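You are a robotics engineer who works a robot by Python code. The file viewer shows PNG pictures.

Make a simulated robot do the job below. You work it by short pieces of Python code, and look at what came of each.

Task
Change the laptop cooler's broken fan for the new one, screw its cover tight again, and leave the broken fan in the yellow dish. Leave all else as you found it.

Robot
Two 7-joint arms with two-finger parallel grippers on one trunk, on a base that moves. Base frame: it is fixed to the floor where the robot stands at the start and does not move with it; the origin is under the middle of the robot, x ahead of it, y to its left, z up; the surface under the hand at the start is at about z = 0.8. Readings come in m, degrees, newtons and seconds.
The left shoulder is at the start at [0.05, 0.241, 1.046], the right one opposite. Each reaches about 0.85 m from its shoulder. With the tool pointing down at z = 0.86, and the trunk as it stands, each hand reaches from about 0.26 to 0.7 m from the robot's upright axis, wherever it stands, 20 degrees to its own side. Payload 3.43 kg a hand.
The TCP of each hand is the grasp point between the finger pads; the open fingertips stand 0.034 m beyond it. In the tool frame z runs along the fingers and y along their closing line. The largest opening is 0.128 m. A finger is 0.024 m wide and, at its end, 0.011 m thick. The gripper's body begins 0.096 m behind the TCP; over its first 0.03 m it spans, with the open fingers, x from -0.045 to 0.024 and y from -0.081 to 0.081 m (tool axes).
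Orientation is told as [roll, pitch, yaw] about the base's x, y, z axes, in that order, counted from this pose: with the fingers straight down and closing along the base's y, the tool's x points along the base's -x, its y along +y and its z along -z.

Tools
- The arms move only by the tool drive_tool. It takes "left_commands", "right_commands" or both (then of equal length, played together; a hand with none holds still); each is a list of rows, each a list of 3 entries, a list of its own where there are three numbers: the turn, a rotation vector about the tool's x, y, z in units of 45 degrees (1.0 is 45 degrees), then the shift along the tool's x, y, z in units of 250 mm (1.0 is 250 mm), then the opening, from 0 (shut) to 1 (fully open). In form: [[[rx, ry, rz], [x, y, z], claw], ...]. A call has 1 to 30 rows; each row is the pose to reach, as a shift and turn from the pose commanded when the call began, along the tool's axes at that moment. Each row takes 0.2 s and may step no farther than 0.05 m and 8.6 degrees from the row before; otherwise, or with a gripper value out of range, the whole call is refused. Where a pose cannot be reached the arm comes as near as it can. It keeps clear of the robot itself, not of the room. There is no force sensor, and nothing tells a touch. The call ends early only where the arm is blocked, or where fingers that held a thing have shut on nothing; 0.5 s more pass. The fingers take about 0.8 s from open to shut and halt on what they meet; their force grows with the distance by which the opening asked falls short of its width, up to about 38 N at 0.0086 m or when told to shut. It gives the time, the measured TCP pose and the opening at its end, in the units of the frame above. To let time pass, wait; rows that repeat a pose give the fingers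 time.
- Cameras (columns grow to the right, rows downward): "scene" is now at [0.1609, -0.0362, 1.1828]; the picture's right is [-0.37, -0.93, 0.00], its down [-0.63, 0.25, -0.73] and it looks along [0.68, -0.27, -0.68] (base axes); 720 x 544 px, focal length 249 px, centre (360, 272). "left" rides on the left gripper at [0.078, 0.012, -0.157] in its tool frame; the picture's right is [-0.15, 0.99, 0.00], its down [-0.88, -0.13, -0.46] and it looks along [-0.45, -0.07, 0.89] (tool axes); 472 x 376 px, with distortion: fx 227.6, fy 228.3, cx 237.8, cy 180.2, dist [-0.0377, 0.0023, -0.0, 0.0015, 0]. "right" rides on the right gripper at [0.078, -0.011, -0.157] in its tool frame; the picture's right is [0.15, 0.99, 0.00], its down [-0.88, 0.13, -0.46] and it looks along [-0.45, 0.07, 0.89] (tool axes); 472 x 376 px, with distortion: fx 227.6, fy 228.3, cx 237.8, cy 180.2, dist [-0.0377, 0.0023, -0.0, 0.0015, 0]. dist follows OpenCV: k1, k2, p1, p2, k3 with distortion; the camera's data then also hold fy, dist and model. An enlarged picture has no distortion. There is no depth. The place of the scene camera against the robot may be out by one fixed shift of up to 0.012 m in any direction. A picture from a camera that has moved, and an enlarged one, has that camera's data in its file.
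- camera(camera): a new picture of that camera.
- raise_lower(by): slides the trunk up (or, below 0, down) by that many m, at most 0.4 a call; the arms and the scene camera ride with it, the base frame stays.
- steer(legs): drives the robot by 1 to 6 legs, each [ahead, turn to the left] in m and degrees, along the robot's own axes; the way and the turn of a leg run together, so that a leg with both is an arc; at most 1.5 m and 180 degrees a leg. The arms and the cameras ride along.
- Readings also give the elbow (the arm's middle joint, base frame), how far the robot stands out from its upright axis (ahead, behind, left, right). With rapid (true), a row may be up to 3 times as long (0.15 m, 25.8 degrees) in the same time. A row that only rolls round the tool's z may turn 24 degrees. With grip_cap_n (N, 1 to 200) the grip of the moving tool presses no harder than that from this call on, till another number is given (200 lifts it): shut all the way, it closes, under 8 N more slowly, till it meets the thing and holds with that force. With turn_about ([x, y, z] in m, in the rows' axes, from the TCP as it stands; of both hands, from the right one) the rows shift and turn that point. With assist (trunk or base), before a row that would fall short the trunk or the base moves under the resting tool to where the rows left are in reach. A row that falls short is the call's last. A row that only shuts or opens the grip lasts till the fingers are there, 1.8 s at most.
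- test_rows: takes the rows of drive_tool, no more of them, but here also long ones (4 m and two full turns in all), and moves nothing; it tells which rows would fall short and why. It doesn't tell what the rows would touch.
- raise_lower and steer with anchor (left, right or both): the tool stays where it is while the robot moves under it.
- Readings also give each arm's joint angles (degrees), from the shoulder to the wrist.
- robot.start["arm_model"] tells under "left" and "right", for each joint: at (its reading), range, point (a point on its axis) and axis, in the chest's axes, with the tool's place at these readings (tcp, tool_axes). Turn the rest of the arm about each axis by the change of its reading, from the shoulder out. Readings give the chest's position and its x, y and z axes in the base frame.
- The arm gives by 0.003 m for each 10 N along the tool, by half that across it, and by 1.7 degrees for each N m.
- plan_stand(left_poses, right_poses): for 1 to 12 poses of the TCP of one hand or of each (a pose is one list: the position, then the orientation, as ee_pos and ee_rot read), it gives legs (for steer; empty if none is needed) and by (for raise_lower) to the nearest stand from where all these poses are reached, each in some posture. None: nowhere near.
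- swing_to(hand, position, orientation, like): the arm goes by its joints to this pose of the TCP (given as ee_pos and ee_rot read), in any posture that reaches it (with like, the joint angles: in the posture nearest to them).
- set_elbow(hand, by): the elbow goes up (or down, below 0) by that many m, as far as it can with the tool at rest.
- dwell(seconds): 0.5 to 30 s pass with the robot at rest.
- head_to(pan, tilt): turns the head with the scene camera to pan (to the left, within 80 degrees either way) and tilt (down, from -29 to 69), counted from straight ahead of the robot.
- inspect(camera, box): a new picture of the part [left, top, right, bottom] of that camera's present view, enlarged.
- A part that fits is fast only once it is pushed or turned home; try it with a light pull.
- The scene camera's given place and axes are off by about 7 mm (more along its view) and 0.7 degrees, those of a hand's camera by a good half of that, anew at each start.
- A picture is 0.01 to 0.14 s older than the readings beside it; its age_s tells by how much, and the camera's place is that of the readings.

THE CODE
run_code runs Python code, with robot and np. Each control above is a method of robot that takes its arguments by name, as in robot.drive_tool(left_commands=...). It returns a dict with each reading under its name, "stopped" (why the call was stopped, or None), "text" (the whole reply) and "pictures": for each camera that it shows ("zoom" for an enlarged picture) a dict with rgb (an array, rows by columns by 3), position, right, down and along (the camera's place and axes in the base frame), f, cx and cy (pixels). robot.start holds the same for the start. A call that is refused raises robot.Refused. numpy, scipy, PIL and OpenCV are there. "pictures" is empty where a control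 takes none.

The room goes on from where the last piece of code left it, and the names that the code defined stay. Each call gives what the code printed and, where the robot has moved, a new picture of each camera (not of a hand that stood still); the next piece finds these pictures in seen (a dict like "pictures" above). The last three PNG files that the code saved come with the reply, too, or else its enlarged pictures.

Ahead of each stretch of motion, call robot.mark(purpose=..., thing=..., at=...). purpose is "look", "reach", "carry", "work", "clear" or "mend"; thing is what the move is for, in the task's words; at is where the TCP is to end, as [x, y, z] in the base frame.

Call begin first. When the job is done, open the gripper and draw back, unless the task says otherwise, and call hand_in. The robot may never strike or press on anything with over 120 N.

Request:
begin()

```text
The code runs in /workdir/runs/start0.
time: 0.0
left_ee_pos: [0.4319, 0.0894, 0.9907]
left_ee_rot: [0.0, 0.1, 0.0]
left_opening: 0.1278
left_joint angles: [101.3, 23.6, -71.3, 93.0, -77.5, 112.3, -106.4]
left_elbow: [0.3333, 0.3479, 1.1069]
right_ee_pos: [0.4674, -0.3637, 0.9984]
right_ee_rot: [0.1, -0.1, 0.0]
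right_opening: 0.1281
right_joint angles: [107.2, 56.6, -79.7, 85.7, -81.6, 115.2, -148.1]
right_elbow: [0.2275, -0.4878, 1.1048]
trunk travel left (down, up): [-0.217, 0.184]
robot x, y, heading: [0.0, 0.0006, -0.2]
stands out: [0.515, 0.28, 0.415, 0.553]
chest position: [-0.0011, 0.0, 1.0449]
chest axes: [[1.0, 0.0, 0.0], [0.0, 1.0, 0.0], [0.0, 0.0, 1.0]]
head pan, tilt: [-21.7, 42.8]
at 0 s; pictures: scene, right, left
```

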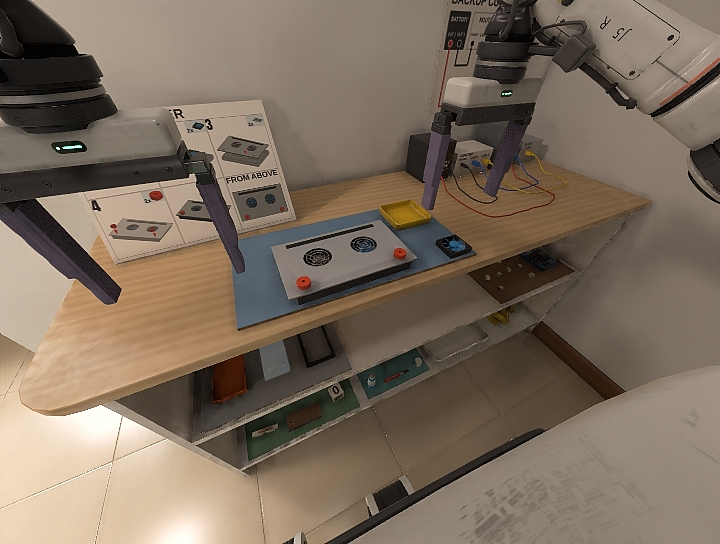

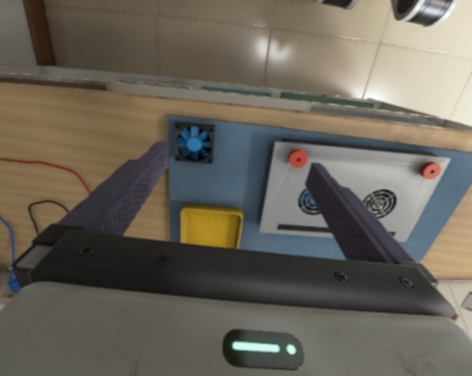

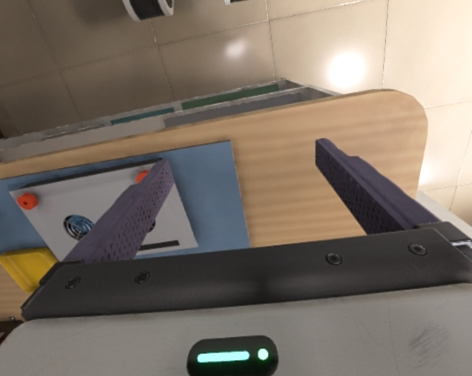

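```python
from PIL import Image
print(robot.start.keys())
def save(p,n): Image.fromarray(p['rgb']).save(n)
Z={}
for n,b in [('card',[80,90,310,270]),('cooler',[260,205,430,320]),('fan',[370,185,490,275])]:
    r=robot.inspect(camera='scene',box=b); Z[n]=r['pictures']['zoom']; save(Z[n],n+'.png'); print({k:v for k,v in Z[n].items() if k!='rgb'},Z[n]['rgb'].shape)
for c,p in robot.start['pictures'].items(): print(c,{k:v for k,v in p.items() if k!='rgb'})
print(robot.start['arm_model'])
```

```text
dict_keys(['stopped', 'text', 'time', 'left_ee_pos', 'left_ee_rot', 'left_opening', 'left_joint angles', 'left_elbow', 'right_ee_pos', 'right_ee_rot', 'right_opening', 'right_joint angles', 'right_elbow', 'trunk travel left (down, up)', 'robot x, y, heading', 'stands out', 'chest position', 'chest axes', 'head pan, tilt', 'pictures', 'arm_model'])
{'position': array([ 0.1609, -0.0362,  1.1828]), 'right': array([-0.3698, -0.9291,  0.    ]), 'down': array([-0.6313,  0.2512, -0.7337]), 'along': array([ 0.6817, -0.2713, -0.6795]), 'f': 751.3, 'cx': 858.7, 'cy': 550.0, 'age_s': 0.031} (544, 720, 3)
{'position': array([ 0.1609, -0.0362,  1.1828]), 'right': array([-0.3698, -0.9291,  0.    ]), 'down': array([-0.6313,  0.2512, -0.7337]), 'along': array([ 0.6817, -0.2713, -0.6795]), 'f': 1052.9, 'cx': 423.5, 'cy': 312.2, 'age_s': 0.031} (544, 720, 3)
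{'position': array([ 0.1609, -0.0362,  1.1828]), 'right': array([-0.3698, -0.9291,  0.    ]), 'down': array([-0.6313,  0.2512, -0.7337]), 'along': array([ 0.6817, -0.2713, -0.6795]), 'f': 1491.6, 'cx': -60.0, 'cy': 524.0, 'age_s': 0.031} (544, 720, 3)
scene {'position': array([ 0.1609, -0.0362,  1.1828]), 'right': array([-0.3698, -0.9291,  0.    ]), 'down': array([-0.6313,  0.2512, -0.7337]), 'along': array([ 0.6817, -0.2713, -0.6795]), 'f': 248.6, 'cx': 360.0, 'cy': 272.0, 'age_s': 0.031}
right {'position': array([ 0.3913, -0.3755,  1.1541]), 'right': array([-0.146 ,  0.9893, -0.    ]), 'down': array([0.8802, 0.1299, 0.4565]), 'along': array([ 0.4516,  0.0666, -0.8898]), 'f': 227.6, 'cx': 237.8, 'cy': 180.2, 'fy': 228.3, 'dist': array([-0.0377,  0.0023, -0.    ,  0.0015,  0.    ]), 'model': 'radial', 'age_s': 0.022}
left {'position': array([0.3546, 0.0993, 1.1481]), 'right': array([1.467e-01, 9.892e-01, 5.000e-04]), 'down': array([ 0.8799, -0.1308,  0.4569]), 'along': array([ 0.452 , -0.0665, -0.8896]), 'f': 227.6, 'cx': 237.8, 'cy': 180.2, 'fy': 228.3, 'dist': array([-0.0377,  0.0023, -0.    ,  0.0015,  0.    ]), 'model': 'radial', 'age_s': 0.031}
{'left': {'at': [101.34, 23.58, -71.29, 93.0, -77.53, 112.26, -106.36], 'range': [[-66.0, 170.0], [-23.0, 147.0], [-147.0, 147.0], [2.0, 144.0], [-164.0, 164.0], [-115.0, 115.0], [-172.0, 172.0]], 'point': [[0.05, 0.1767, 0.0], [0.05, 0.2411, 0.0], [0.1336, 0.2784, 0.0168], [0.3347, 0.3478, 0.0636], [0.3781, 0.2697, 0.104], [0.4313, 0.0885, 0.1814], [0.4313, 0.0885, 0.1264]], 'axis': [[0.0, -1.0, 0.0], [-0.1966, 0.0, 0.9805], [-0.8986, -0.4001, -0.1802], [0.312, -0.294, -0.9034], [-0.261, 0.8878, -0.3791], [0.9594, 0.2822, 0.0004], [-0.0005, 0.0002, 1.0]], 'slides': [False, False, False, False, False, False, False], 'tcp': [0.4314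, 0.0885, -0.0546], 'tool_axes': [[-1.0, -0.0006, -0.0005], [-0.0006, 1.0, -0.0002], [0.0005, -0.0002, -1.0]]}, 'right': {'at': [107.24, 56.61, -79.71, 85.68, -81.64, 115.16, -148.15], 'range': [[-66.0, 170.0], [-23.0, 147.0], [-147.0, 147.0], [2.0, 144.0], [-164.0, 164.0], [-115.0, 115.0], [-172.0, 172.0]], 'point': [[0.05, -0.1768, 0.0], [0.05, -0.2412, 0.0], [0.0989, -0.3188, 0.0152], [0.2276, -0.4891, 0.0589], [0.3108, -0.4608, 0.1023], [0.4677, -0.3635, 0.1891], [0.4677, -0.3635, 0.1341]], 'axis': [[0.0, -1.0, 0.0], [0.2965, 0.0, -0.955], [0.5256, -0.8349, 0.1632], [-0.4342, -0.0983, 0.8954], [0.7691, 0.477, 0.4253], [-0.5271, 0.8498, 0.0002], [0.0, 0.0002, -1.0]], 'slides': [False, False, False, False, False, False, False], 'tcp': [0.4677, -0.3635, -0.0469], 'tool_axes': [[-1.0, 0.0007, 0.0], [0.0007, 1.0, 0.0002], [0.0, 0.0002, -1.0]]}}
at 0 s; pictures: card.png, cooler.png, fan.png
```

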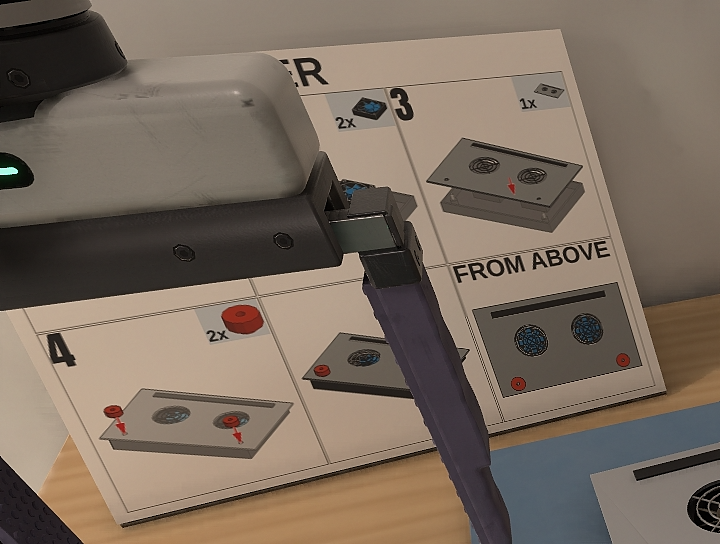

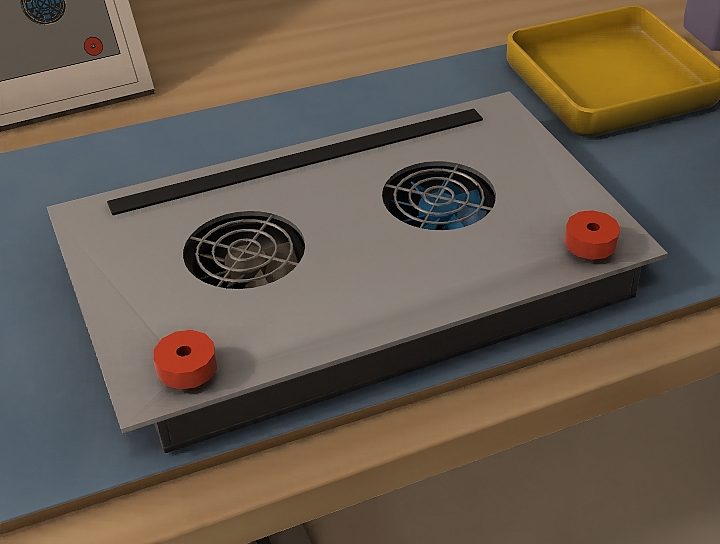

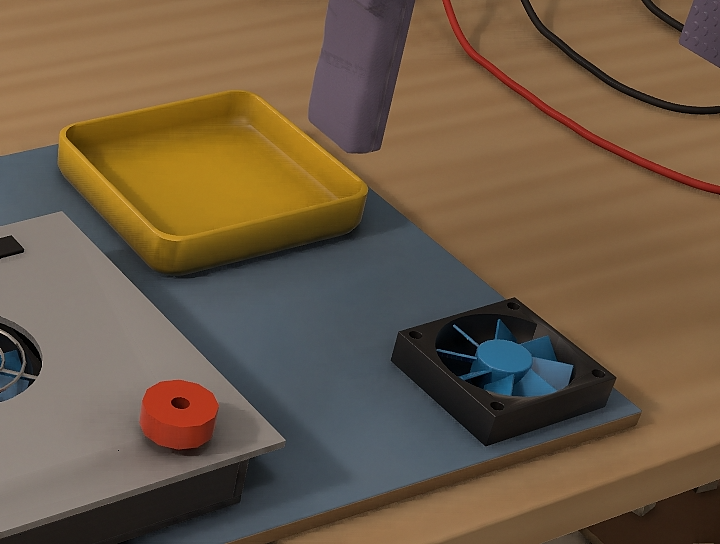

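```python
def zoom(cam,b,n=None):
    r=robot.inspect(camera=cam,box=b); p=r['pictures']['zoom']
    if n: save(p,n+'.png'); Z[n]=p
    return p
zoom('scene',[190,105,290,180],'a');zoom('scene',[90,180,190,255],'b');zoom('scene',[275,260,345,313],'c')
```

```text
at 0 s; pictures: a.png, b.png, c.png
```

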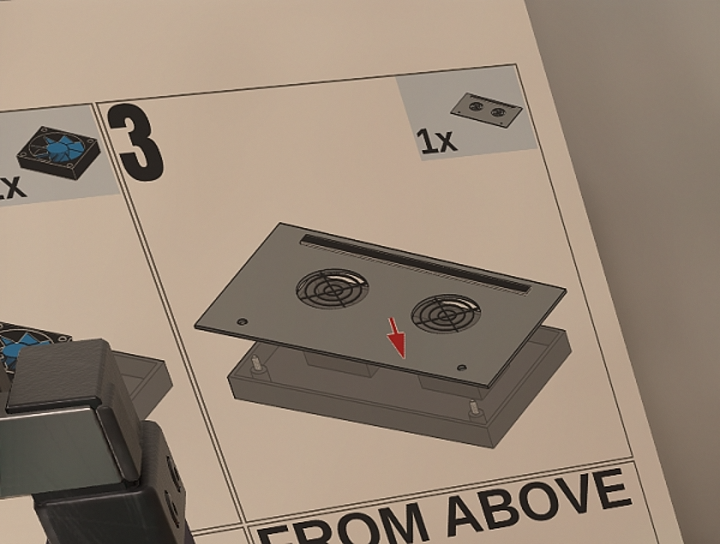

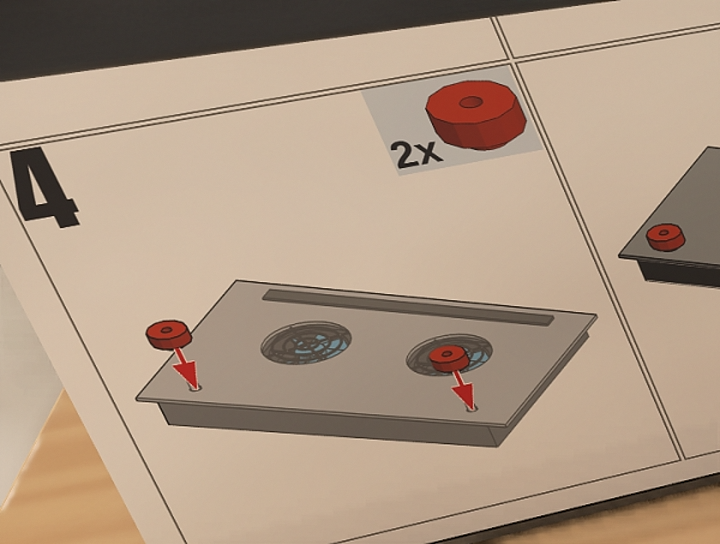

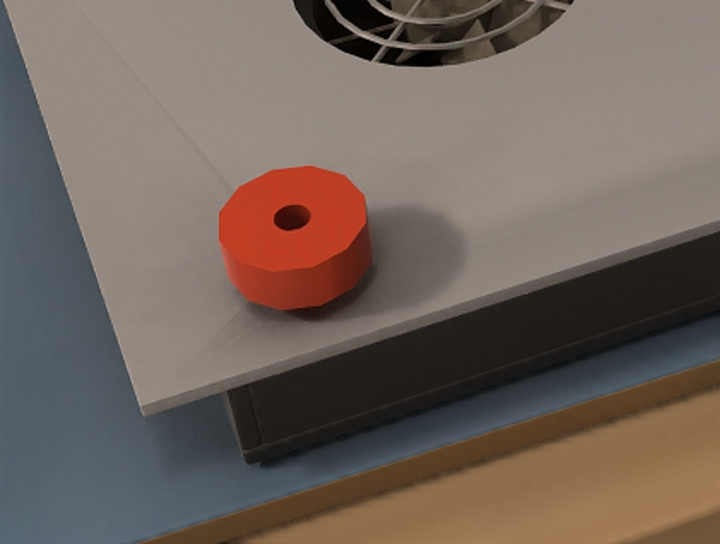

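```python
zoom('right',[250,110,460,260],'r1');zoom('right',[140,105,300,255],'r2');zoom('left',[0,130,220,290],'l1')
```

```text
at 0 s; pictures: r1.png, r2.png, l1.png
```

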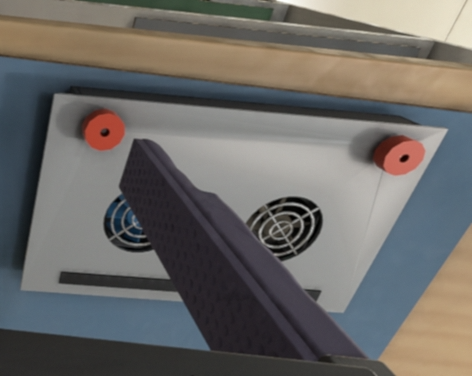

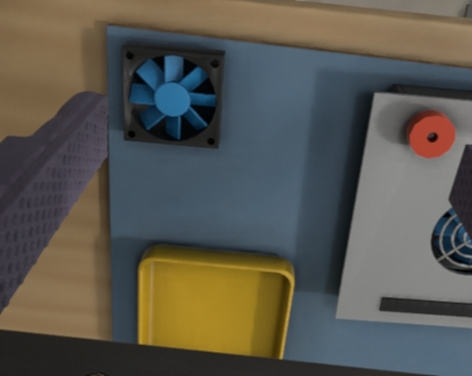

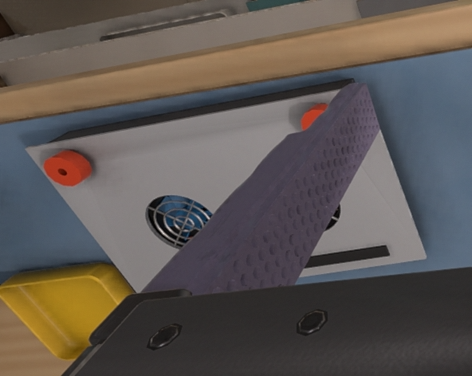

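```python
import cv2
from scipy.spatial.transform import Rotation as Rot
np.set_printoptions(precision=4,suppress=True)
def ray(p,uv):
    if 'dist' in p and p.get('dist') is not None:
        K=np.array([[p['f'],0,p['cx']],[0,p.get('fy',p['f']),p['cy']],[0,0,1]])
        x,y=cv2.undistortPoints(np.array([[uv]],float),K,np.array(p['dist'],float))[0,0]
    else:
        x=(uv[0]-p['cx'])/p['f']; y=(uv[1]-p['cy'])/p.get('fy',p['f'])
    d=np.array(p['along'])+x*np.array(p['right'])+y*np.array(p['down'])
    return np.array(p['position']),d/np.linalg.norm(d)
def tri(*obs):
    A=np.zeros((3,3));b=np.zeros(3);R=[]
    for p,uv in obs:
        o,d=ray(p,uv);M=np.eye(3)-np.outer(d,d);A+=M;b+=M@o;R.append((M,o))
    x=np.linalg.solve(A,b)
    return x,np.array([np.linalg.norm(M@(x-o)) for M,o in R])
def onz(p,uv,z):
    o,d=ray(p,uv);return o+d*(z-o[2])/d[2]
def proj(p,X):
    v=np.array(X)-p['position'];x=v@p['right']/(v@p['along']);y=v@p['down']/(v@p['along'])
    if p.get('dist') is not None:
        k1,k2,p1,p2,k3=p['dist'];r2=x*x+y*y;s=1+k1*r2+k2*r2*r2
        x,y=x*s+2*p1*x*y+p2*(r2+2*x*x),y*s+p1*(r2+2*y*y)+2*p2*x*y
    return np.array([p['cx']+p['f']*x,p['cy']+p.get('fy',p['f'])*y])
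C,r1,r2,l1,F=Z['cooler'],Z['r1'],Z['r2'],Z['l1'],Z['fan']
print({k:v for k,v in r1.items() if k!='rgb'})
for n,o in dict(FR=[(C,(667,253)),(r1,(54,94)),(l1,(25,148))],FL=[(C,(121,429)),(r1,(447,128))],BR=[(C,(510,92)),(r1,(21,290))],BL=[(C,(47,207)),(r1,(343,312)),(l1,(426,259))],
  nutR=[(C,(593,227)),(r1,(105,132)),(l1,(63,172))],nutL=[(C,(183.5,351)),(r1,(404,158))],
  fanhub=[(F,(503,354)),(r2,(172,99))],fan1=[(F,(497,417)),(r2,(224,54))],fan2=[(F,(616,377)),(r2,(123,46))],fan3=[(F,(514,297)),(r2,(124,141))],fan4=[(F,(398,332)),(r2,(218,148))],mat=[(F,(641,410)),(r2,(107,25))]).items():
    print(n,*tri(*o))
    if len(o)==3: print('   hands',*tri(*o[1:]))
```

```text
{'position': array([ 0.3913, -0.3755,  1.1541]), 'right': array([-0.146 ,  0.9893, -0.    ]), 'down': array([0.8802, 0.1299, 0.4565]), 'along': array([ 0.4516,  0.0666, -0.8898]), 'f': 492.3, 'cx': -26.6, 'cy': 177.1, 'age_s': 0.022}
FR [ 0.4847 -0.3032  0.8405] [0.0114 0.0057 0.0081]
   hands [ 0.4818 -0.3071  0.8325] [0.0022 0.0022]
FL [ 0.4728 -0.0295  0.841 ] [0.0085 0.0085]
BR [ 0.6544 -0.2945  0.8427] [0.0082 0.0082]
BL [ 0.6393 -0.0181  0.8392] [0.0107 0.0074 0.0041]
   hands [ 0.639  -0.0182  0.8318] [0.0015 0.0015]
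nutR [ 0.5013 -0.2679  0.8553] [0.0109 0.0057 0.0069]
   hands [ 0.4988 -0.271   0.8482] [0.0014 0.0014]
nutL [ 0.4933 -0.0626  0.8564] [0.0082 0.0082]
fanhub [ 0.5114 -0.4193  0.8347] [0.0082 0.0082]
fan1 [ 0.4798 -0.3918  0.8355] [0.0077 0.0077]
fan2 [ 0.4827 -0.4481  0.8371] [0.0072 0.0072]
fan3 [ 0.5419 -0.447   0.8351] [0.0077 0.0077]
fan4 [ 0.5394 -0.3898  0.8335] [0.0082 0.0082]
mat [ 0.476  -0.4606  0.8225] [0.0076 0.0076]
at 0 s; pictures: none, as the robot has not moved
```

```python
zoom('scene',[268,230,328,275],'s1');zoom('scene',[340,212,400,257],'s2');zoom('scene',[372,235,432,280],'s3')
```

```text
at 0 s; pictures: s1.png, s2.png, s3.png
```

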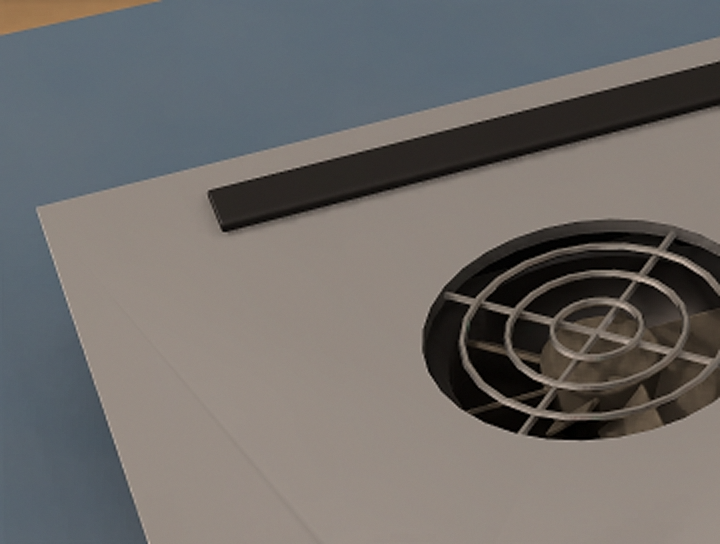

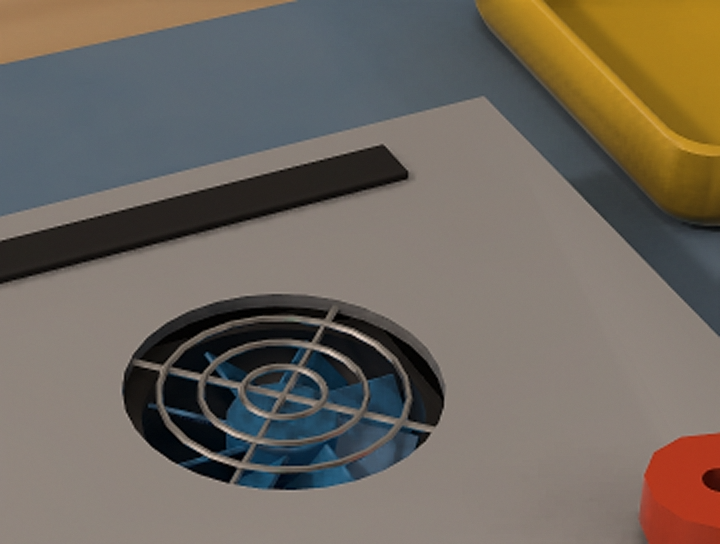

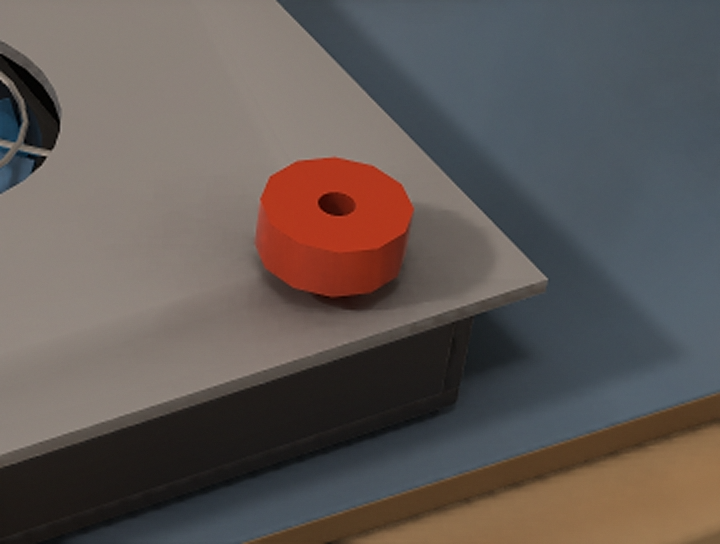

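```python
zoom('scene',[410,150,520,233],'f1');zoom('scene',[195,215,285,283],'f2');zoom('scene',[60,245,150,313],'f3')
```

```text
at 0 s; pictures: f1.png, f2.png, f3.png
```

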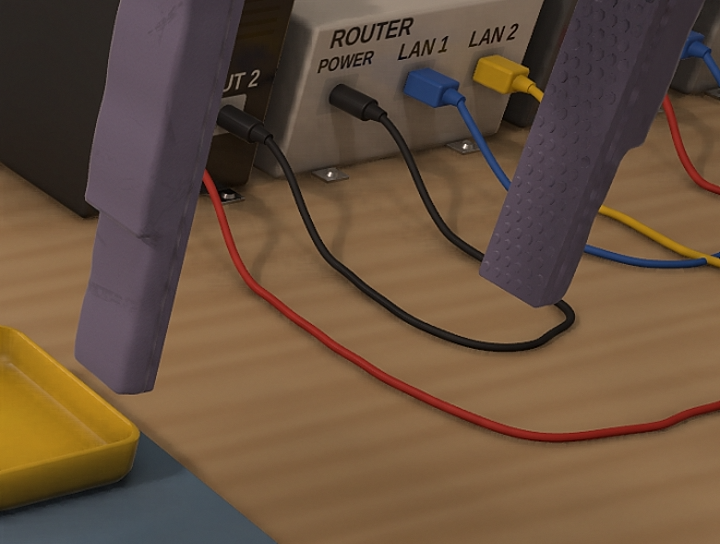

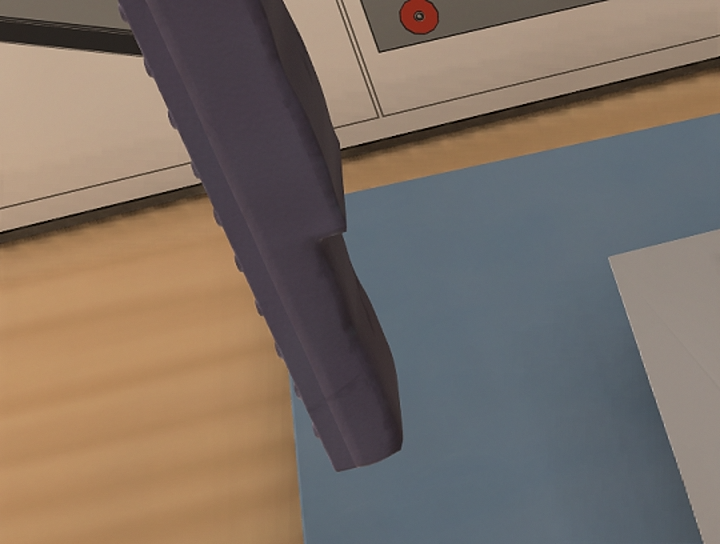

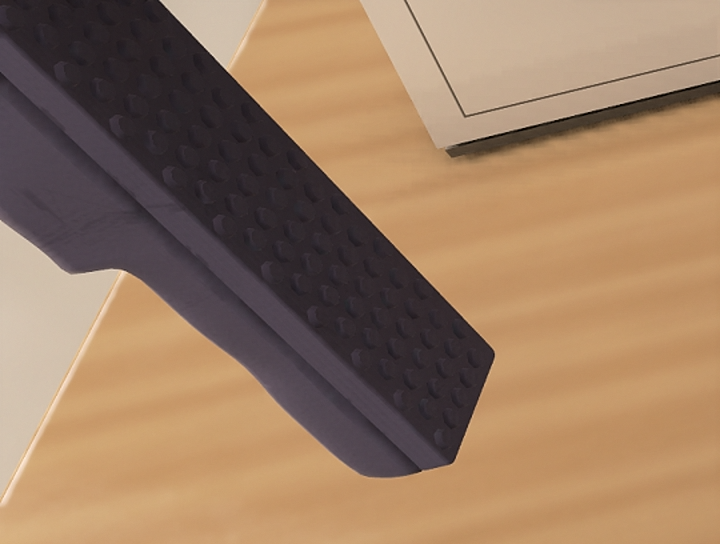

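```python
def mosaic(ps,name,cols=2):
    ims=[p['rgb'] if isinstance(p,dict) else p for p in ps]
    h=max(i.shape[0] for i in ims);w=max(i.shape[1] for i in ims)
    rows=(len(ims)+cols-1)//cols
    M=np.zeros((h*rows,w*cols,3),np.uint8)
    for k,i in enumerate(ims): M[(k//cols)*h:(k//cols)*h+i.shape[0],(k%cols)*w:(k%cols)*w+i.shape[1]]=i
    Image.fromarray(M).save(name)
def zc(cam,uv,w,n=None):
    W,H=(720,544) if cam=='scene' else (472,376)
    h=w*H/W
    l=int(round(min(max(uv[0]-w/2,0),W-w)));t=int(round(min(max(uv[1]-h/2,0),H-h-1)))
    p=robot.inspect(camera=cam,box=[l,t,int(l+w),int(round(t+h))])['pictures']['zoom'];p['cam']=cam
    if n: Z[n]=p
    return p
mosaic([zc('right',(180,150),80,'ra'),zc('right',(300,160),80,'rb'),zc('right',(430,175),80,'rc'),zc('right',(275,225),80,'rd')],'m1.png')
mosaic([zc('left',(40,205),80,'la'),zc('left',(160,175),80,'lb'),zc('left',(325,155),80,'lc'),zc('left',(180,240),80,'ld')],'m2.png')
zoom('scene',[200,180,500,400],'wide')
```

```text
at 0 s; pictures: m1.png, m2.png, wide.png
```

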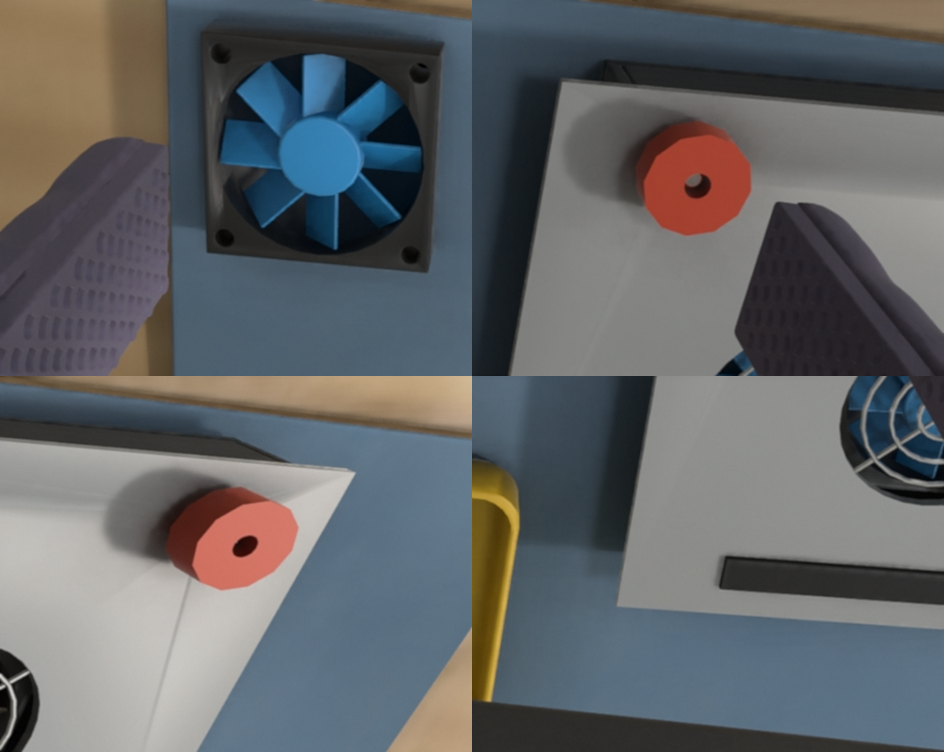

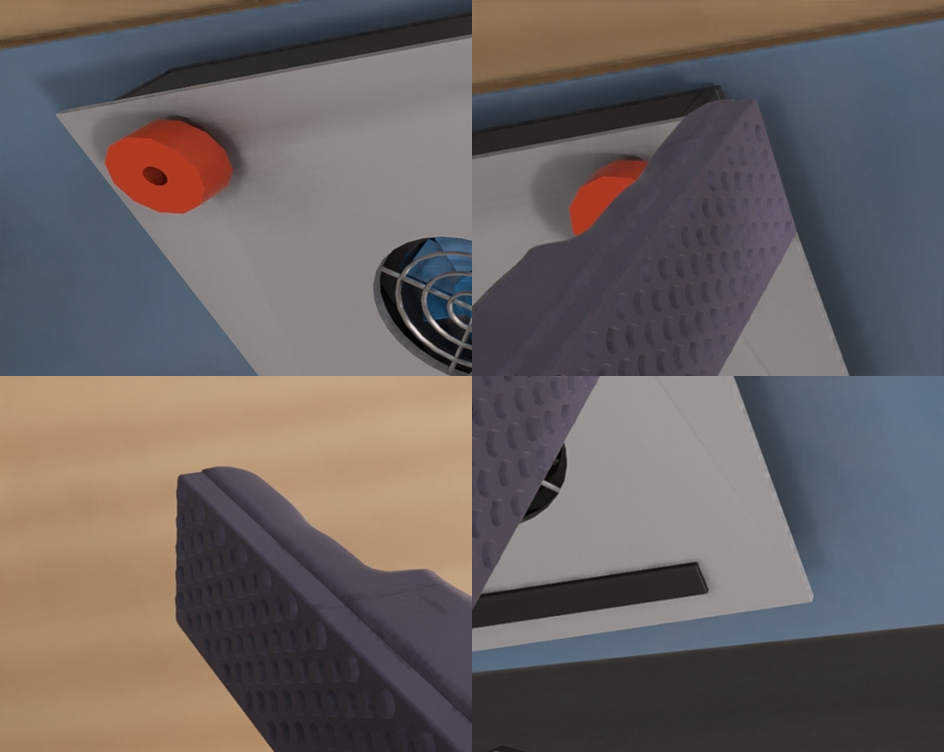

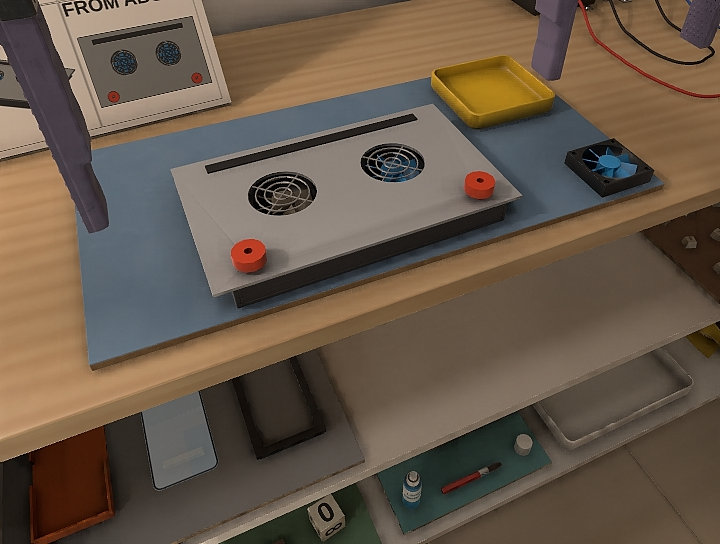

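```python
from scipy.optimize import least_squares
R0=np.diag([-1.,1,-1])
def Rm(rpy): return Rot.from_euler('xyz',rpy,degrees=True).as_matrix()@R0
def rpy(R): return Rot.from_matrix(R@R0.T).as_euler('xyz',degrees=True)
for n in Z:
    if 'cam' not in Z[n]: Z[n]['cam']={'r1':'right','r2':'right','l1':'left'}.get(n,'scene')
CAL={c:np.zeros(6) for c in ['scene','left','right']}
def cor(p,cal=None):
    c=(cal or CAL)[p['cam']]
    A=np.c_[p['right'],p['down'],p['along']]
    q=dict(p);q['position']=p['position']+A@c[:3];B=A@Rot.from_rotvec(c[3:]).as_matrix()
    q['right'],q['down'],q['along']=B.T
    return q
S=robot.start
def tp(st,h,v): return np.array(st[h+'_ee_pos'])+Rm(st[h+'_ee_rot'])@np.array(v)
OBS={ 'FR':[('s3',(547.5,280)),('rb',(560-472,81)),('la',(56,113))],
 'FL':[('c',(140,405)),('rc',(356,472.5-376))],
 'BR':[('s2',(484,96)),('rd',(617.5-472,606-376))],
 'BL':[('s1',(37,207.5)),('ld',(812-472,602-376))],
 'nutR':[('s3',(336.5,203.5)),('rb',(697.5-472,185.5)),('la',(155,176))],
 'nutL':[('c',(292,217.5)),('rc',(245,546-376))],
 'hub':[('fan',(503.5,354.5)),('ra',(320,156))],
 'h1':[('fan',(497,406)),('ra',(420,73))],'h2':[('fan',(598,373.5)),('ra',(220.5,53))],'h3':[('fan',(513,305)),('ra',(224,237))],'h4':[('fan',(415,335)),('ra',(411,255))],
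}
# fingertip corners: (pic, uv, hand, sx, sy, state)
FO=[('f1',(480,274),'right',-1,-1,S),('f1',(533,307),'right',1,-1,S),('f1',(153,390),'right',1,1,S),('f2',(337,471),'left',1,-1,S),('f3',(453,463),'left',1,1,S),('f3',(495,355),'left',-1,1,S),
 ('ra',(167,146),'right',1,-1,S),('ra',(168,277),'right',-1,-1,S),('rb',(776-472,203),'right',1,1,S),('rb',(735-472,334),'right',-1,1,S),
 ('lb',(756-472,99),'left',1,-1,S),('lb',(796-472,233),'left',-1,-1,S),('lc',(178,476-376),'left',1,1,S),('lc',(177,621-376),'left',-1,1,S)]
PT={}
def bundle(verbose=True):
    names=list(OBS)
    x0=np.r_[np.concatenate([CAL[c] for c in CAL]),0,0,0,np.concatenate([tri(*[(cor(Z[a]),b) for a,b in OBS[n]])[0] for n in names])]
    def res(x,show=False):
        cal={c:x[6*i:6*i+6] for i,c in enumerate(CAL)};fw=x[18:21];P=dict(zip(names,x[21:].reshape(-1,3)))
        cc={}
        def g(a):
            if a not in cc: cc[a]=cor(Z[a],cal)
            return cc[a]
        r=[]
        for n in names:
            for a,b in OBS[n]:
                e=(proj(g(a),P[n])-b)/Z[a]['f']*((P[n]-g(a)['position'])@g(a)['along']);r+=list(e/0.0005)
                if show: print(n,a,(e*1000).round(1),end='; ')
        for a,b,h,sx,sy,st in FO:
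            X=tp(st,h,[sx*(0.0105+fw[0]),sy*(st[h+'_opening']/2+fw[1]),0.034+fw[2]])
            e=(proj(g(a),X)-b)/Z[a]['f']*((X-g(a)['position'])@g(a)['along']);r+=list(e/0.0007)
            if show: print('F',a,(e*1000).round(1),end='; ')
        r+=list(cal['scene'][:3]/0.008)+list(cal['scene'][3:]/0.01)
        for c in ['left','right']: r+=list(cal[c][:3]/0.003)+list(cal[c][3:]/0.005)
        r+=list(fw/[0.002,0.001,0.001])
        for grp in LEVEL:
            z=np.array([P[n][2] for n in grp]);r+=list((z-z.mean())/0.0002)
        return np.array(r)
    s=least_squares(res,x0,x_scale=0.001)
    if verbose: res(s.x,True);print()
    for i,c in enumerate(CAL): CAL[c]=s.x[6*i:6*i+6];print(c,CAL[c][:3]*1000,np.degrees(CAL[c][3:]))
    print('fw',s.x[18:21],'cost',s.cost)
    PT.update(dict(zip(names,s.x[21:].reshape(-1,3))))
    for n in names: print(n,PT[n])
LEVEL=[['FR','FL','BR','BL'],['nutR','nutL'],['h1','h2','h3','h4']]
bundle()
d=lambda a,b:np.linalg.norm(PT[a]-PT[b])
print(d('FR','FL'),d('BR','BL'),d('FR','BR'),d('FL','BL'),d('nutR','nutL'),d('h1','h2'),d('h2','h3'))
```

```text
FR s3 [ 0.1 -0. ]; FR rb [ 0.2 -0.1]; FR la [-0.1  0.3]; FL c [0.1 0.2]; FL rc [0.  0.2]; BR s2 [-0.3  0.1]; BR rd [-0.2 -0.1]; BL s1 [ 0.  -0.2]; BL ld [ 0.  -0.2]; nutR s3 [-0.1  0.1]; nutR rb [-0.1  0.1]; nutR la [ 0.  -0.1]; nutL c [0.1 0. ]; nutL rc [0.1 0.1]; hub fan [0.2 0.2]; hub ra [0.1 0.3]; h1 fan [-0.2 -0. ]; h1 ra [-0.1 -0.1]; h2 fan [ 0.  -0.1]; h2 ra [ 0.  -0.1]; h3 fan [0.  0.1]; h3 ra [-0.   0.1]; h4 fan [-0.1 -0.1]; h4 ra [-0.  -0.1]; F f1 [-0.3 -0.2]; F f1 [0.6 0. ]; F f1 [-0.3 -0. ]; F f2 [-0.3  0. ]; F f3 [ 0.1 -0.1]; F f3 [ 0.1 -0.1]; F ra [-0.  -0.1]; F ra [-0.3  0.9]; F rb [ 0.  -0.4]; F rb [ 0.1 -1. ]; F lb [0.2 0.3]; F lb [ 0.1 -0.4]; F lc [-0.1  0.3]; F lc [-0.2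 -0.3]; 
scene [ 3.524  10.913  -9.2232] [-0.6636  0.5971 -0.0186]
left [-1.0658 -1.6256  2.882 ] [ 0.0887 -0.2445 -0.3737]
right [-1.2588 -2.9977 -3.8675] [0.0619 0.081  0.2486]
fw [ 0.0008  0.001  -0.0002] cost 12.275193724719312
FR [ 0.4797 -0.3075  0.8332]
FL [ 0.4659 -0.027   0.8332]
BR [ 0.6495 -0.2987  0.8332]
BL [ 0.6361 -0.0186  0.8332]
nutR [ 0.4969 -0.2714  0.8485]
nutL [ 0.4864 -0.0611  0.8485]
hub [ 0.5053 -0.4271  0.8208]
h1 [ 0.4791 -0.4032  0.8214]
h2 [ 0.4812 -0.4535  0.8214]
h3 [ 0.5315 -0.4515  0.8214]
h4 [ 0.5293 -0.4011  0.8214]
0.2808453903885999 0.28040051140655486 0.16999845225384932 0.17031378792717528 0.21056021591483526 0.050341809035197735 0.05030726013243014
at 0 s; pictures: none, as the robot has not moved
```

```python
c=lambda n:cor(Z[n])
ey=(PT['FL']-PT['FR']+PT['BL']-PT['BR']);ey/=np.linalg.norm(ey);ex=np.cross(ey,[0,0,1]);CC=np.mean([PT[n] for n in LEVEL[0]],0)
yaw0=np.degrees(np.arctan2(ex[1],ex[0]));print('centre',CC,'yaw',yaw0)
def loc(X): return np.array([(X-CC)@ex,(X-CC)@ey,X[2]])
def W(a,b,z): return np.r_[(CC+a*ex+b*ey)[:2],z]
print('nuts',loc(PT['nutR']),loc(PT['nutL']))
X,e=tri((c('fan'),(641,410)),(c('r2'),(107,26)));print('mat corner',X,e)
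X,e=tri((c('s3'),(455,407)),(c('rb'),(606-472,60)),(c('la'),(168,70)));print('base FR bottom',loc(X),e)
X,e=tri((c('c'),(245,463)),(c('rc'),(234,437-376)),(c('lb'),(720-472,86)));print('base FL bottom',loc(X),e)
for z in [0.803,0.806]:
  print('z',z)
  for n,uv in dict(matFL=(89,365),matFR=(663,183),matBL=(74,154)).items(): print(n,onz(c('wide'),uv,z))
for n,uv in dict(edge1=(0,440),edge2=(300,337),edge3=(720,188),cardR=(231,104),cardM=(0,162)).items(): print(n,onz(c('wide'),uv,0.80))
print('cardL',onz(c('card'),(122,527),0.8))
s0=dict(S['pictures']['scene'],cam='scene');s0=cor(s0)
for uv in [(50,410),(20,393),(35,355),(75,280),(100,240),(300,190),(650,200),(400,172)]: print(uv,onz(s0,uv,0.8))
print('nut dia',np.linalg.norm(onz(c('rb'),(644-472,185),0.8485)-onz(c('rb'),(751-472,185),0.8485)))
# nut side height
def onvert(p,uv,X):
    o,d=ray(p,uv);t=((X[:2]-o[:2])@d[:2])/(d[:2]@d[:2]);return o+t*d
X=onz(c('s3'),(338,253),0.8485);print(X,onvert(c('s3'),(332,297),X))
print('plate bottom',onvert(c('s3'),(545,294),PT['FR']),onvert(c('c'),(144,416),PT['FL']))
X=onz(c('fan'),(497,417),0.8214);print('fan bottom',onvert(c('fan'),(488,446),X))
X=onz(c('fan'),(641,410),0.806);print('mat bottom',onvert(c('fan'),(637,423),X))
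print('grilles',loc(onz(c('s1'),(596,329),0.832)),loc(onz(c('s2'),(284,391),0.832)))
for uv in [(160,240),(370,192),(243,89),(58,128)]: print('dish',onz(c('fan'),uv,0.826))
print(tri((c('fan'),(166,238)),(c('r2'),(291,266))))
```

```text
centre [ 0.5578 -0.1629  0.8332] yaw 2.7817562599028194
nuts [-0.0661 -0.1054  0.8485] [-0.0664  0.1051  0.8485]
mat corner [ 0.4697 -0.471   0.8062] [0. 0.]
base FR bottom [-0.085  -0.1249  0.8093] [0.0011 0.0003 0.0009]
base FL bottom [-0.0849  0.1249  0.8087] [0.0006 0.0006 0.0002]
z 0.803
matFL [0.4599 0.0707 0.803 ]
matFR [ 0.4732 -0.4736  0.803 ]
matBL [0.7419 0.0737 0.803 ]
z 0.806
matFL [0.4574 0.0699 0.806 ]
matFR [ 0.4706 -0.4701  0.806 ]
matBL [0.7372 0.0728 0.806 ]
edge1 [0.4219 0.1295 0.8   ]
edge2 [ 0.4286 -0.0814  0.8   ]
edge3 [ 0.4481 -0.5252  0.8   ]
cardR [ 0.7844 -0.1006  0.8   ]
cardM [0.76   0.1464 0.8   ]
cardL [0.7463 0.3183 0.8   ]
(50, 410) [0.4185 0.3185 0.8   ]
(20, 393) [0.4634 0.369  0.8   ]
(35, 355) [0.5314 0.3784 0.8   ]
(75, 280) [0.7191 0.3851 0.8   ]
(100, 240) [0.872  0.3822 0.8   ]
(300, 190) [ 0.9691 -0.1513  0.8   ]
(650, 200) [ 0.4845 -1.1976  0.8   ]
(400, 172) [ 0.9833 -0.5451  0.8   ]
nut dia 0.026584476703462596
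[ 0.4848 -0.2651  0.8485] [ 0.4847 -0.2652  0.8384]
plate bottom [ 0.4797 -0.3074  0.8298] [ 0.4659 -0.027   0.8304]
fan bottom [ 0.4732 -0.3993  0.807 ]
mat bottom [ 0.4694 -0.4715  0.7995]
grilles [0.0087 0.0552 0.832 ] [ 0.0089 -0.0557  0.832 ]
dish [ 0.6231 -0.3339  0.826 ]
dish [ 0.6233 -0.4417  0.826 ]
dish [ 0.73   -0.4383  0.826 ]
dish [ 0.7281 -0.3348  0.826 ]
(array([ 0.6159, -0.3353,  0.8282]), array([0.0033, 0.0033]))
at 0 s; pictures: none, as the robot has not moved
```

```python
from scipy.spatial.transform import Slerp
CMD={h:(np.array(S[h+'_ee_pos']),Rm([0,0,0]),1.0) for h in ['left','right']}
LAST=S
def Rz(a): return Rot.from_euler('z',a,degrees=True).as_matrix()
def Ry(a): return Rot.from_euler('y',a,degrees=True).as_matrix()
def Rx(a): return Rot.from_euler('x',a,degrees=True).as_matrix()
def down(yaw): return Rz(yaw)@R0
def rows_of(h,poses,base=None):
    p0,Q0,_=base or CMD[h];out=[];prev=np.zeros(3)
    for p,Q,g in poses:
        rv=Rot.from_matrix(Q0.T@Q).as_rotvec();a=np.linalg.norm(rv)
        if a>1e-9:
            cands=[rv/a*(a+2*np.pi*k) for k in (-2,-1,0,1)];rv=min(cands,key=lambda v:np.linalg.norm(v-prev))
        prev=rv
        out.append([[float(v) for v in np.degrees(rv)/45],[float(v) for v in Q0.T@(np.array(p)-p0)/0.25],float(np.clip(g,0,1))])
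    return out
def show(r):
    print('t',r['time'],'stopped',r['stopped'])
    for h in ['left','right']:
        print(' ',h,r[h+'_ee_pos'],r[h+'_ee_rot'],'open',r[h+'_opening'],'err',((np.array(r[h+'_ee_pos'])-CMD[h][0])*1000).round(1),np.degrees(Rot.from_matrix(Rm(r[h+'_ee_rot'])@CMD[h][1].T).as_rotvec()).round(1),'q',r[h+'_joint angles'])
def test(**P):
    r=robot.test_rows(**{h+'_commands':rows_of(h,P[h]) for h in P});print(r['text']);return r
def play(left=None,right=None,quiet=False,**kw):
    global LAST
    P={h:list(v) for h,v in dict(left=left,right=right).items() if v}
    n=max(len(v) for v in P.values())
    for h in P: P[h]+= [P[h][-1]]*(n-len(P[h]))
    for i in range(0,n,30):
        r=robot.drive_tool(**{h+'_commands':rows_of(h,P[h][i:i+30]) for h in P},**kw);LAST=r
        for h in P: e=P[h][i:i+30][-1];CMD[h]=(np.array(e[0]),e[1],e[2])
        if r['stopped']: print(r['text']);break
    if not quiet: show(r)
    return r
# nut flats
for n,pic,vs in [('nutR','s3',[(333,157),(370,162),(400,183),(414,210),(407,234),(378,250),(338,253),(299,245),(270,224),(260,198),(268,175),(296,160)]),('nutL','c',[(311,166),(345,176),(367,201),(366,231),(346,256),(311,270),(272,271),(238,259),(219,233),(221,204),(241,181),(273,167)])]:
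    V=np.array([onz(c(pic),v,0.8485) for v in vs]);m=V.mean(0);a=np.arctan2(*(V-m)[:,1::-1].T)
    print(n,m,'R',np.linalg.norm(V-m,axis=1).mean(),'corner angle',np.degrees(np.angle(np.exp(12j*a).mean()))/12)
# finger profile (near face of left hand's right finger)
def onplane(p,uv,X,n):
    o,d=ray(p,uv);return o+d*((np.array(X)-o)@n)/(d@n)
for uv in [(337,471),(385,460),(400,448),(372,350),(355,330),(320,240),(345,232),(335,170),(300,70),(265,0),(118,0)]:
    print(uv,(onplane(c('f2'),uv,[0.4319-0.0115,0,0],np.array([1.,0,0]))-[0.4319,0.0894-0.064,0.9567])*1000)
for uv in [(362,280),(425,282),(455,360),(490,463),(340,200),(405,190),(412,215),(420,250),(330,152)]:
    print(uv,(onplane(c('card'),uv,[0.4319-0.0115,0,0],np.array([1.,0,0]))-[0.4319,0.0894-0.064,0.9567])*1000)
def horiz(h,yaw=0,pitch=0,out=True):
    s=(1 if h=='left' else -1)*(1 if out else -1)
    return Rz(yaw0+yaw)@Ry(pitch)@np.array([[0,s,0],[0,0,s],[1,0,0.]]).T
for out in [True,False]:
  for dy in [0,0.3]:
    L=[list(W(-0.085,0.14+dy,0.8315))+list(rpy(horiz('left',out=out,pitch=1)))];Rr=[list(W(-0.085,-0.14+dy,0.8315))+list(rpy(horiz('right',out=out,pitch=1)))]
    print(out,dy,robot.plan_stand(left_poses=L,right_poses=Rr)['text'])
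```

```text
nutR [ 0.497  -0.2714  0.8485] R 0.01380268234733339 corner angle 2.870055760495003
nutL [ 0.4865 -0.0611  0.8485] R 0.013844204922248438 corner angle -1.3108837586774646
(337, 471) [-11.5     -1.1718   0.1626]
(385, 460) [-11.5     -8.4817   0.0482]
(400, 448) [-11.5    -11.2982   1.7514]
(372, 350) [-11.5    -13.1487  22.0706]
(355, 330) [-11.5    -12.0063  26.4728]
(320, 240) [-11.5    -12.4122  43.6907]
(345, 232) [-11.5    -16.0454  44.1593]
(335, 170) [-11.5    -17.99    54.8258]
(300, 70) [-11.5    -18.6463  71.5684]
(265, 0) [-11.5    -17.8375  82.794 ]
(118, 0) [-11.5     -0.9938  86.4239]
(362, 280) [-11.5     -1.683  121.3775]
(425, 282) [-11.5    -18.8598 117.983 ]
(455, 360) [-11.5    -18.4615  89.7338]
(490, 463) [-11.5    -16.2547  45.2621]
(340, 200) [-11.5     -5.399  145.1998]
(405, 190) [-11.5    -23.318  145.9599]
(412, 215) [-11.5    -22.5959 138.7183]
(420, 250) [-11.5    -21.0317 128.1251]
(330, 152) [-11.5     -8.1901 157.9985]
True 0 legs: []
by: 0.0
True 0.3 legs: []
by: 0.0
False 0 legs: [[0.0, -90.0], [0.075, 0.0], [0.0, 90.0]]
by: 0.0
False 0.3 legs: [[0.0, -15.0]]
by: 0.0
at 0 s; pictures: scene
```

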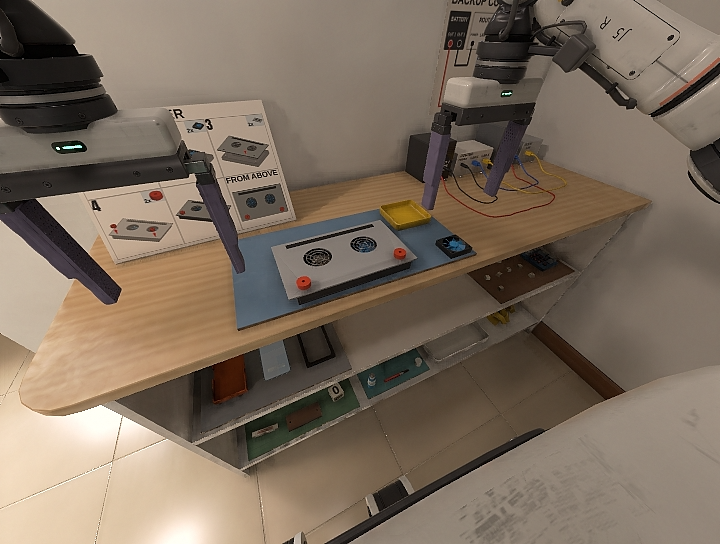

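```python
AM=S['arm_model']
def fk(h,q,chest=None):
    m=AM[h];R=np.eye(3);t=np.zeros(3);pts=[]
    ch=np.array(LAST['chest position'] if chest is None else chest);A=np.array(LAST['chest axes']).T
    for i in range(7):
        a=np.array(m['axis'][i]);a=a/np.linalg.norm(a);p=np.array(m['point'][i]);pts.append(ch+A@(R@p+t))
        Ri=Rot.from_rotvec(a*np.radians(q[i]-m['at'][i])).as_matrix();t=t+R@(p-Ri@p);R=R@Ri
    return ch+A@(R@np.array(m['tcp'])+t),A@R@np.array(m['tool_axes']).T,np.array(pts)
def ik(h,p,Q,q0,w=0.00002,chest=None):
    rg=np.array(AM[h]['range']);q0=np.clip(q0,rg[:,0]+.01,rg[:,1]-.01)
    def f(q):
        a,B,_=fk(h,q,chest);return np.r_[a-p,0.2*Rot.from_matrix(B@Q.T).as_rotvec(),w*(q-q0)]
    s=least_squares(f,q0,bounds=(rg[:,0],rg[:,1]));return s.x,np.linalg.norm(s.fun[:6])
def path(h,wps,v=0.035,w=8.2,sm=2.0,n=None,start=None):
    """wps: (pos,R,grip[,v[,w]]); blended, eased rows"""
    p,Q,g=start or CMD[h];T=[0.];Ps=[p];Qs=[Q];Gs=[g]
    for wp in wps:
        p1=Ps[-1] if wp[0] is None else np.array(wp[0],float);Q1=Qs[-1] if wp[1] is None else wp[1];g1=Gs[-1] if wp[2] is None else wp[2]
        vv=wp[3] if len(wp)>3 else v;ww=wp[4] if len(wp)>4 else w
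        dt=max(np.linalg.norm(p1-Ps[-1])/vv,np.degrees(Rot.from_matrix(Q1@Qs[-1].T).magnitude())/ww,0.2)
        T.append(T[-1]+dt);Ps.append(p1);Qs.append(Q1);Gs.append(g1)
    sl=Slerp(T,Rot.from_matrix(Qs));Ps=np.array(Ps);tot=T[-1]+sm;N=max(int(np.ceil(tot)),n or 0);out=[]
    for k in range(1,N+1):
        ts=np.clip(k*tot/N-np.linspace(0,sm,21),0,T[-1])
        out.append((np.array([np.interp(ts,T,Ps[:,i]).mean() for i in range(3)]),sl(ts).mean().as_matrix(),np.interp(ts,T,Gs).mean()))
    return out
def both(L,R,**kw):
    n=max(len(path('left',L,**kw)),len(path('right',R,**kw)))
    return dict(left=path('left',L,n=n,**kw),right=path('right',R,n=n,**kw))
def sweep(p0,p1,y0,y1,g0=None,g1=None,*a):
    k=max(1,int(np.ceil(abs(y1-y0)/100)))
    return [(np.array(p0)+(np.array(p1)-p0)*i/k,down(y0+(y1-y0)*i/k),None if g0 is None else g0+(g1-g0)*i/k,*a) for i in range(1,k+1)]
def track(h,poses,q=None,every=5):
    q=np.array(LAST[h+'_joint angles']) if q is None else q
    for i,(p,Q,g) in enumerate(poses):
        q,e=ik(h,p,Q,q)
        if i%every==0 or i==len(poses)-1: P=fk(h,q)[2];print(h,i,q.round(0),round(e,4),'elb',P[3].round(2),'wr',P[5].round(2))
    return q
up=lambda z:np.array([0,0,z])
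G=lambda mm:mm/128
ZN=0.8705
NL=np.r_[PT['nutL'][:2],ZN];NR=np.r_[PT['nutR'][:2],ZN]
yl,yr=-46.3,-252.1
P=both(sweep(CMD['left'][0],NL+up(0.035),0,yl,1,G(48)),sweep(CMD['right'][0],NR+up(0.035),0,yr,1,G(48)))
print(len(P['left']))
track('left',P['left'],every=20);track('right',P['right'],every=20)
fill=lambda w:[(a[0],a[1],G(30)) for a in w]
test(left=fill(sweep(CMD['left'][0],NL,0,yl)*3+sweep(NL,NL,yl,yl+300)),right=fill(sweep(CMD['right'][0],NR,0,yr)+sweep(NR,NR,yr,yr+300)));
```

```text
33
left 0 [ 101.   24.  -71.   93.  -78.  112. -107.] 0.0 elb [0.33 0.35 1.11] wr [0.43 0.09 1.23]
left 20 [  97.    6.  -76.   76.  -87.  105. -141.] 0.0 elb [0.36 0.25 1.09] wr [ 0.47 -0.01  1.17]
left 32 [  96.   -4.  -79.   63.  -90.  102. -159.] 0.0 elb [0.36 0.2  1.08] wr [ 0.49 -0.06  1.14]
right 0 [ 107.   56.  -80.   85.  -82.  115. -146.] 0.0 elb [ 0.23 -0.49  1.1 ] wr [ 0.47 -0.36  1.23]
right 20 [105.  52. -88.  90. -80. 104.  22.] 0.0 elb [ 0.25 -0.47  1.1 ] wr [ 0.49 -0.3   1.17]
right 32 [105.  48. -93.  90. -80.  97. 115.] 0.0 elb [ 0.26 -0.46  1.1 ] wr [ 0.5  -0.27  1.14]
right hand would fall short: row 6 (row 6: joint 7 at its end (1 is at the shoulder); short by 0.0 m and 12.0 degrees; another posture of the arm reaches the last pose; with assist the robot looks for a place from which the rows are in reach)
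at 0 s; pictures: scene
```

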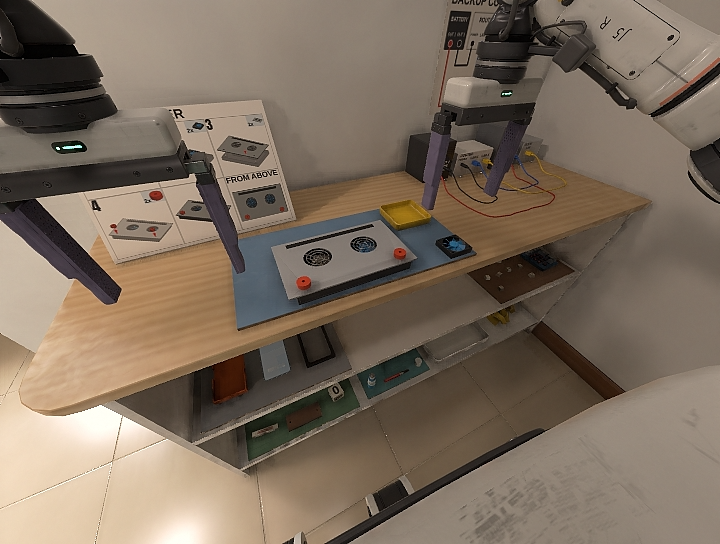

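```python
yl,yr=-46.3,-282.1
L=sweep(CMD['left'][0],NL+up(0.035),0,yl+5,1,G(46))+[(NL,down(yl),G(46),0.012)]
Rr=sweep(CMD['right'][0],NR+up(0.035),0,yr+24,1,G(46))+[(NR,down(yr),G(46),0.012)]
robot.mark(purpose='reach',thing="the cover's two thumb nuts",at=list(NR))
r=play(**both(L,Rr,w=8.4))
def look(cam,X,w,n=None):
    p=dict(robot.camera(camera=cam)['pictures'][cam],cam=cam)
    return zc(cam,proj(cor(p),X),w,n)
def marked(p,pts,col=(0,255,0)):
    im=p['rgb'].copy();q=cor(p)
    for X in pts:
        u=proj(q,X);cv2.drawMarker(im,(int(round(u[0])),int(round(u[1]))),col,cv2.MARKER_CROSS,9,1)
    return im
def tips(h,st=None):
    st=st or LAST
    return [tp(st,h,[sx*0.0113,sy*(st[h+'_opening']/2+0.001),0.0338]) for sx in (1,-1) for sy in (1,-1)]
S1=r
mosaic([marked(look('scene',PT['nutL'],70,'n1'),[PT['nutL']]+tips('left')),marked(look('scene',PT['nutR'],70,'n2'),[PT['nutR']]+tips('right'))],'m1.png')
mosaic([marked(look('left',PT['nutL'],100,'n3'),[PT['nutL']]+tips('left')),marked(look('right',PT['nutR'],100,'n4'),[PT['nutR']]+tips('right'))],'m2.png')
```

```text
t 8.4 stopped None
  left [0.4853, -0.0624, 0.871] [0.3, -0.1, -46.3] open 0.0471 err [-1.1 -1.3  0.5] [ 0.1 -0.3  0. ] q [97.6, -2.4, -89.4, 65.7, -83.4, 93.5, -158.1]
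  right [0.4968, -0.2716, 0.8709] [0.0, 0.1, 77.8] open 0.0469 err [-0.1 -0.2  0.4] [-0.1  0.  -0.1] q [114.7, 46.5, -114.2, 92.0, -73.3, 84.0, 143.3]
at 8 s; pictures: scene, right, left, m1.png, m2.png
```

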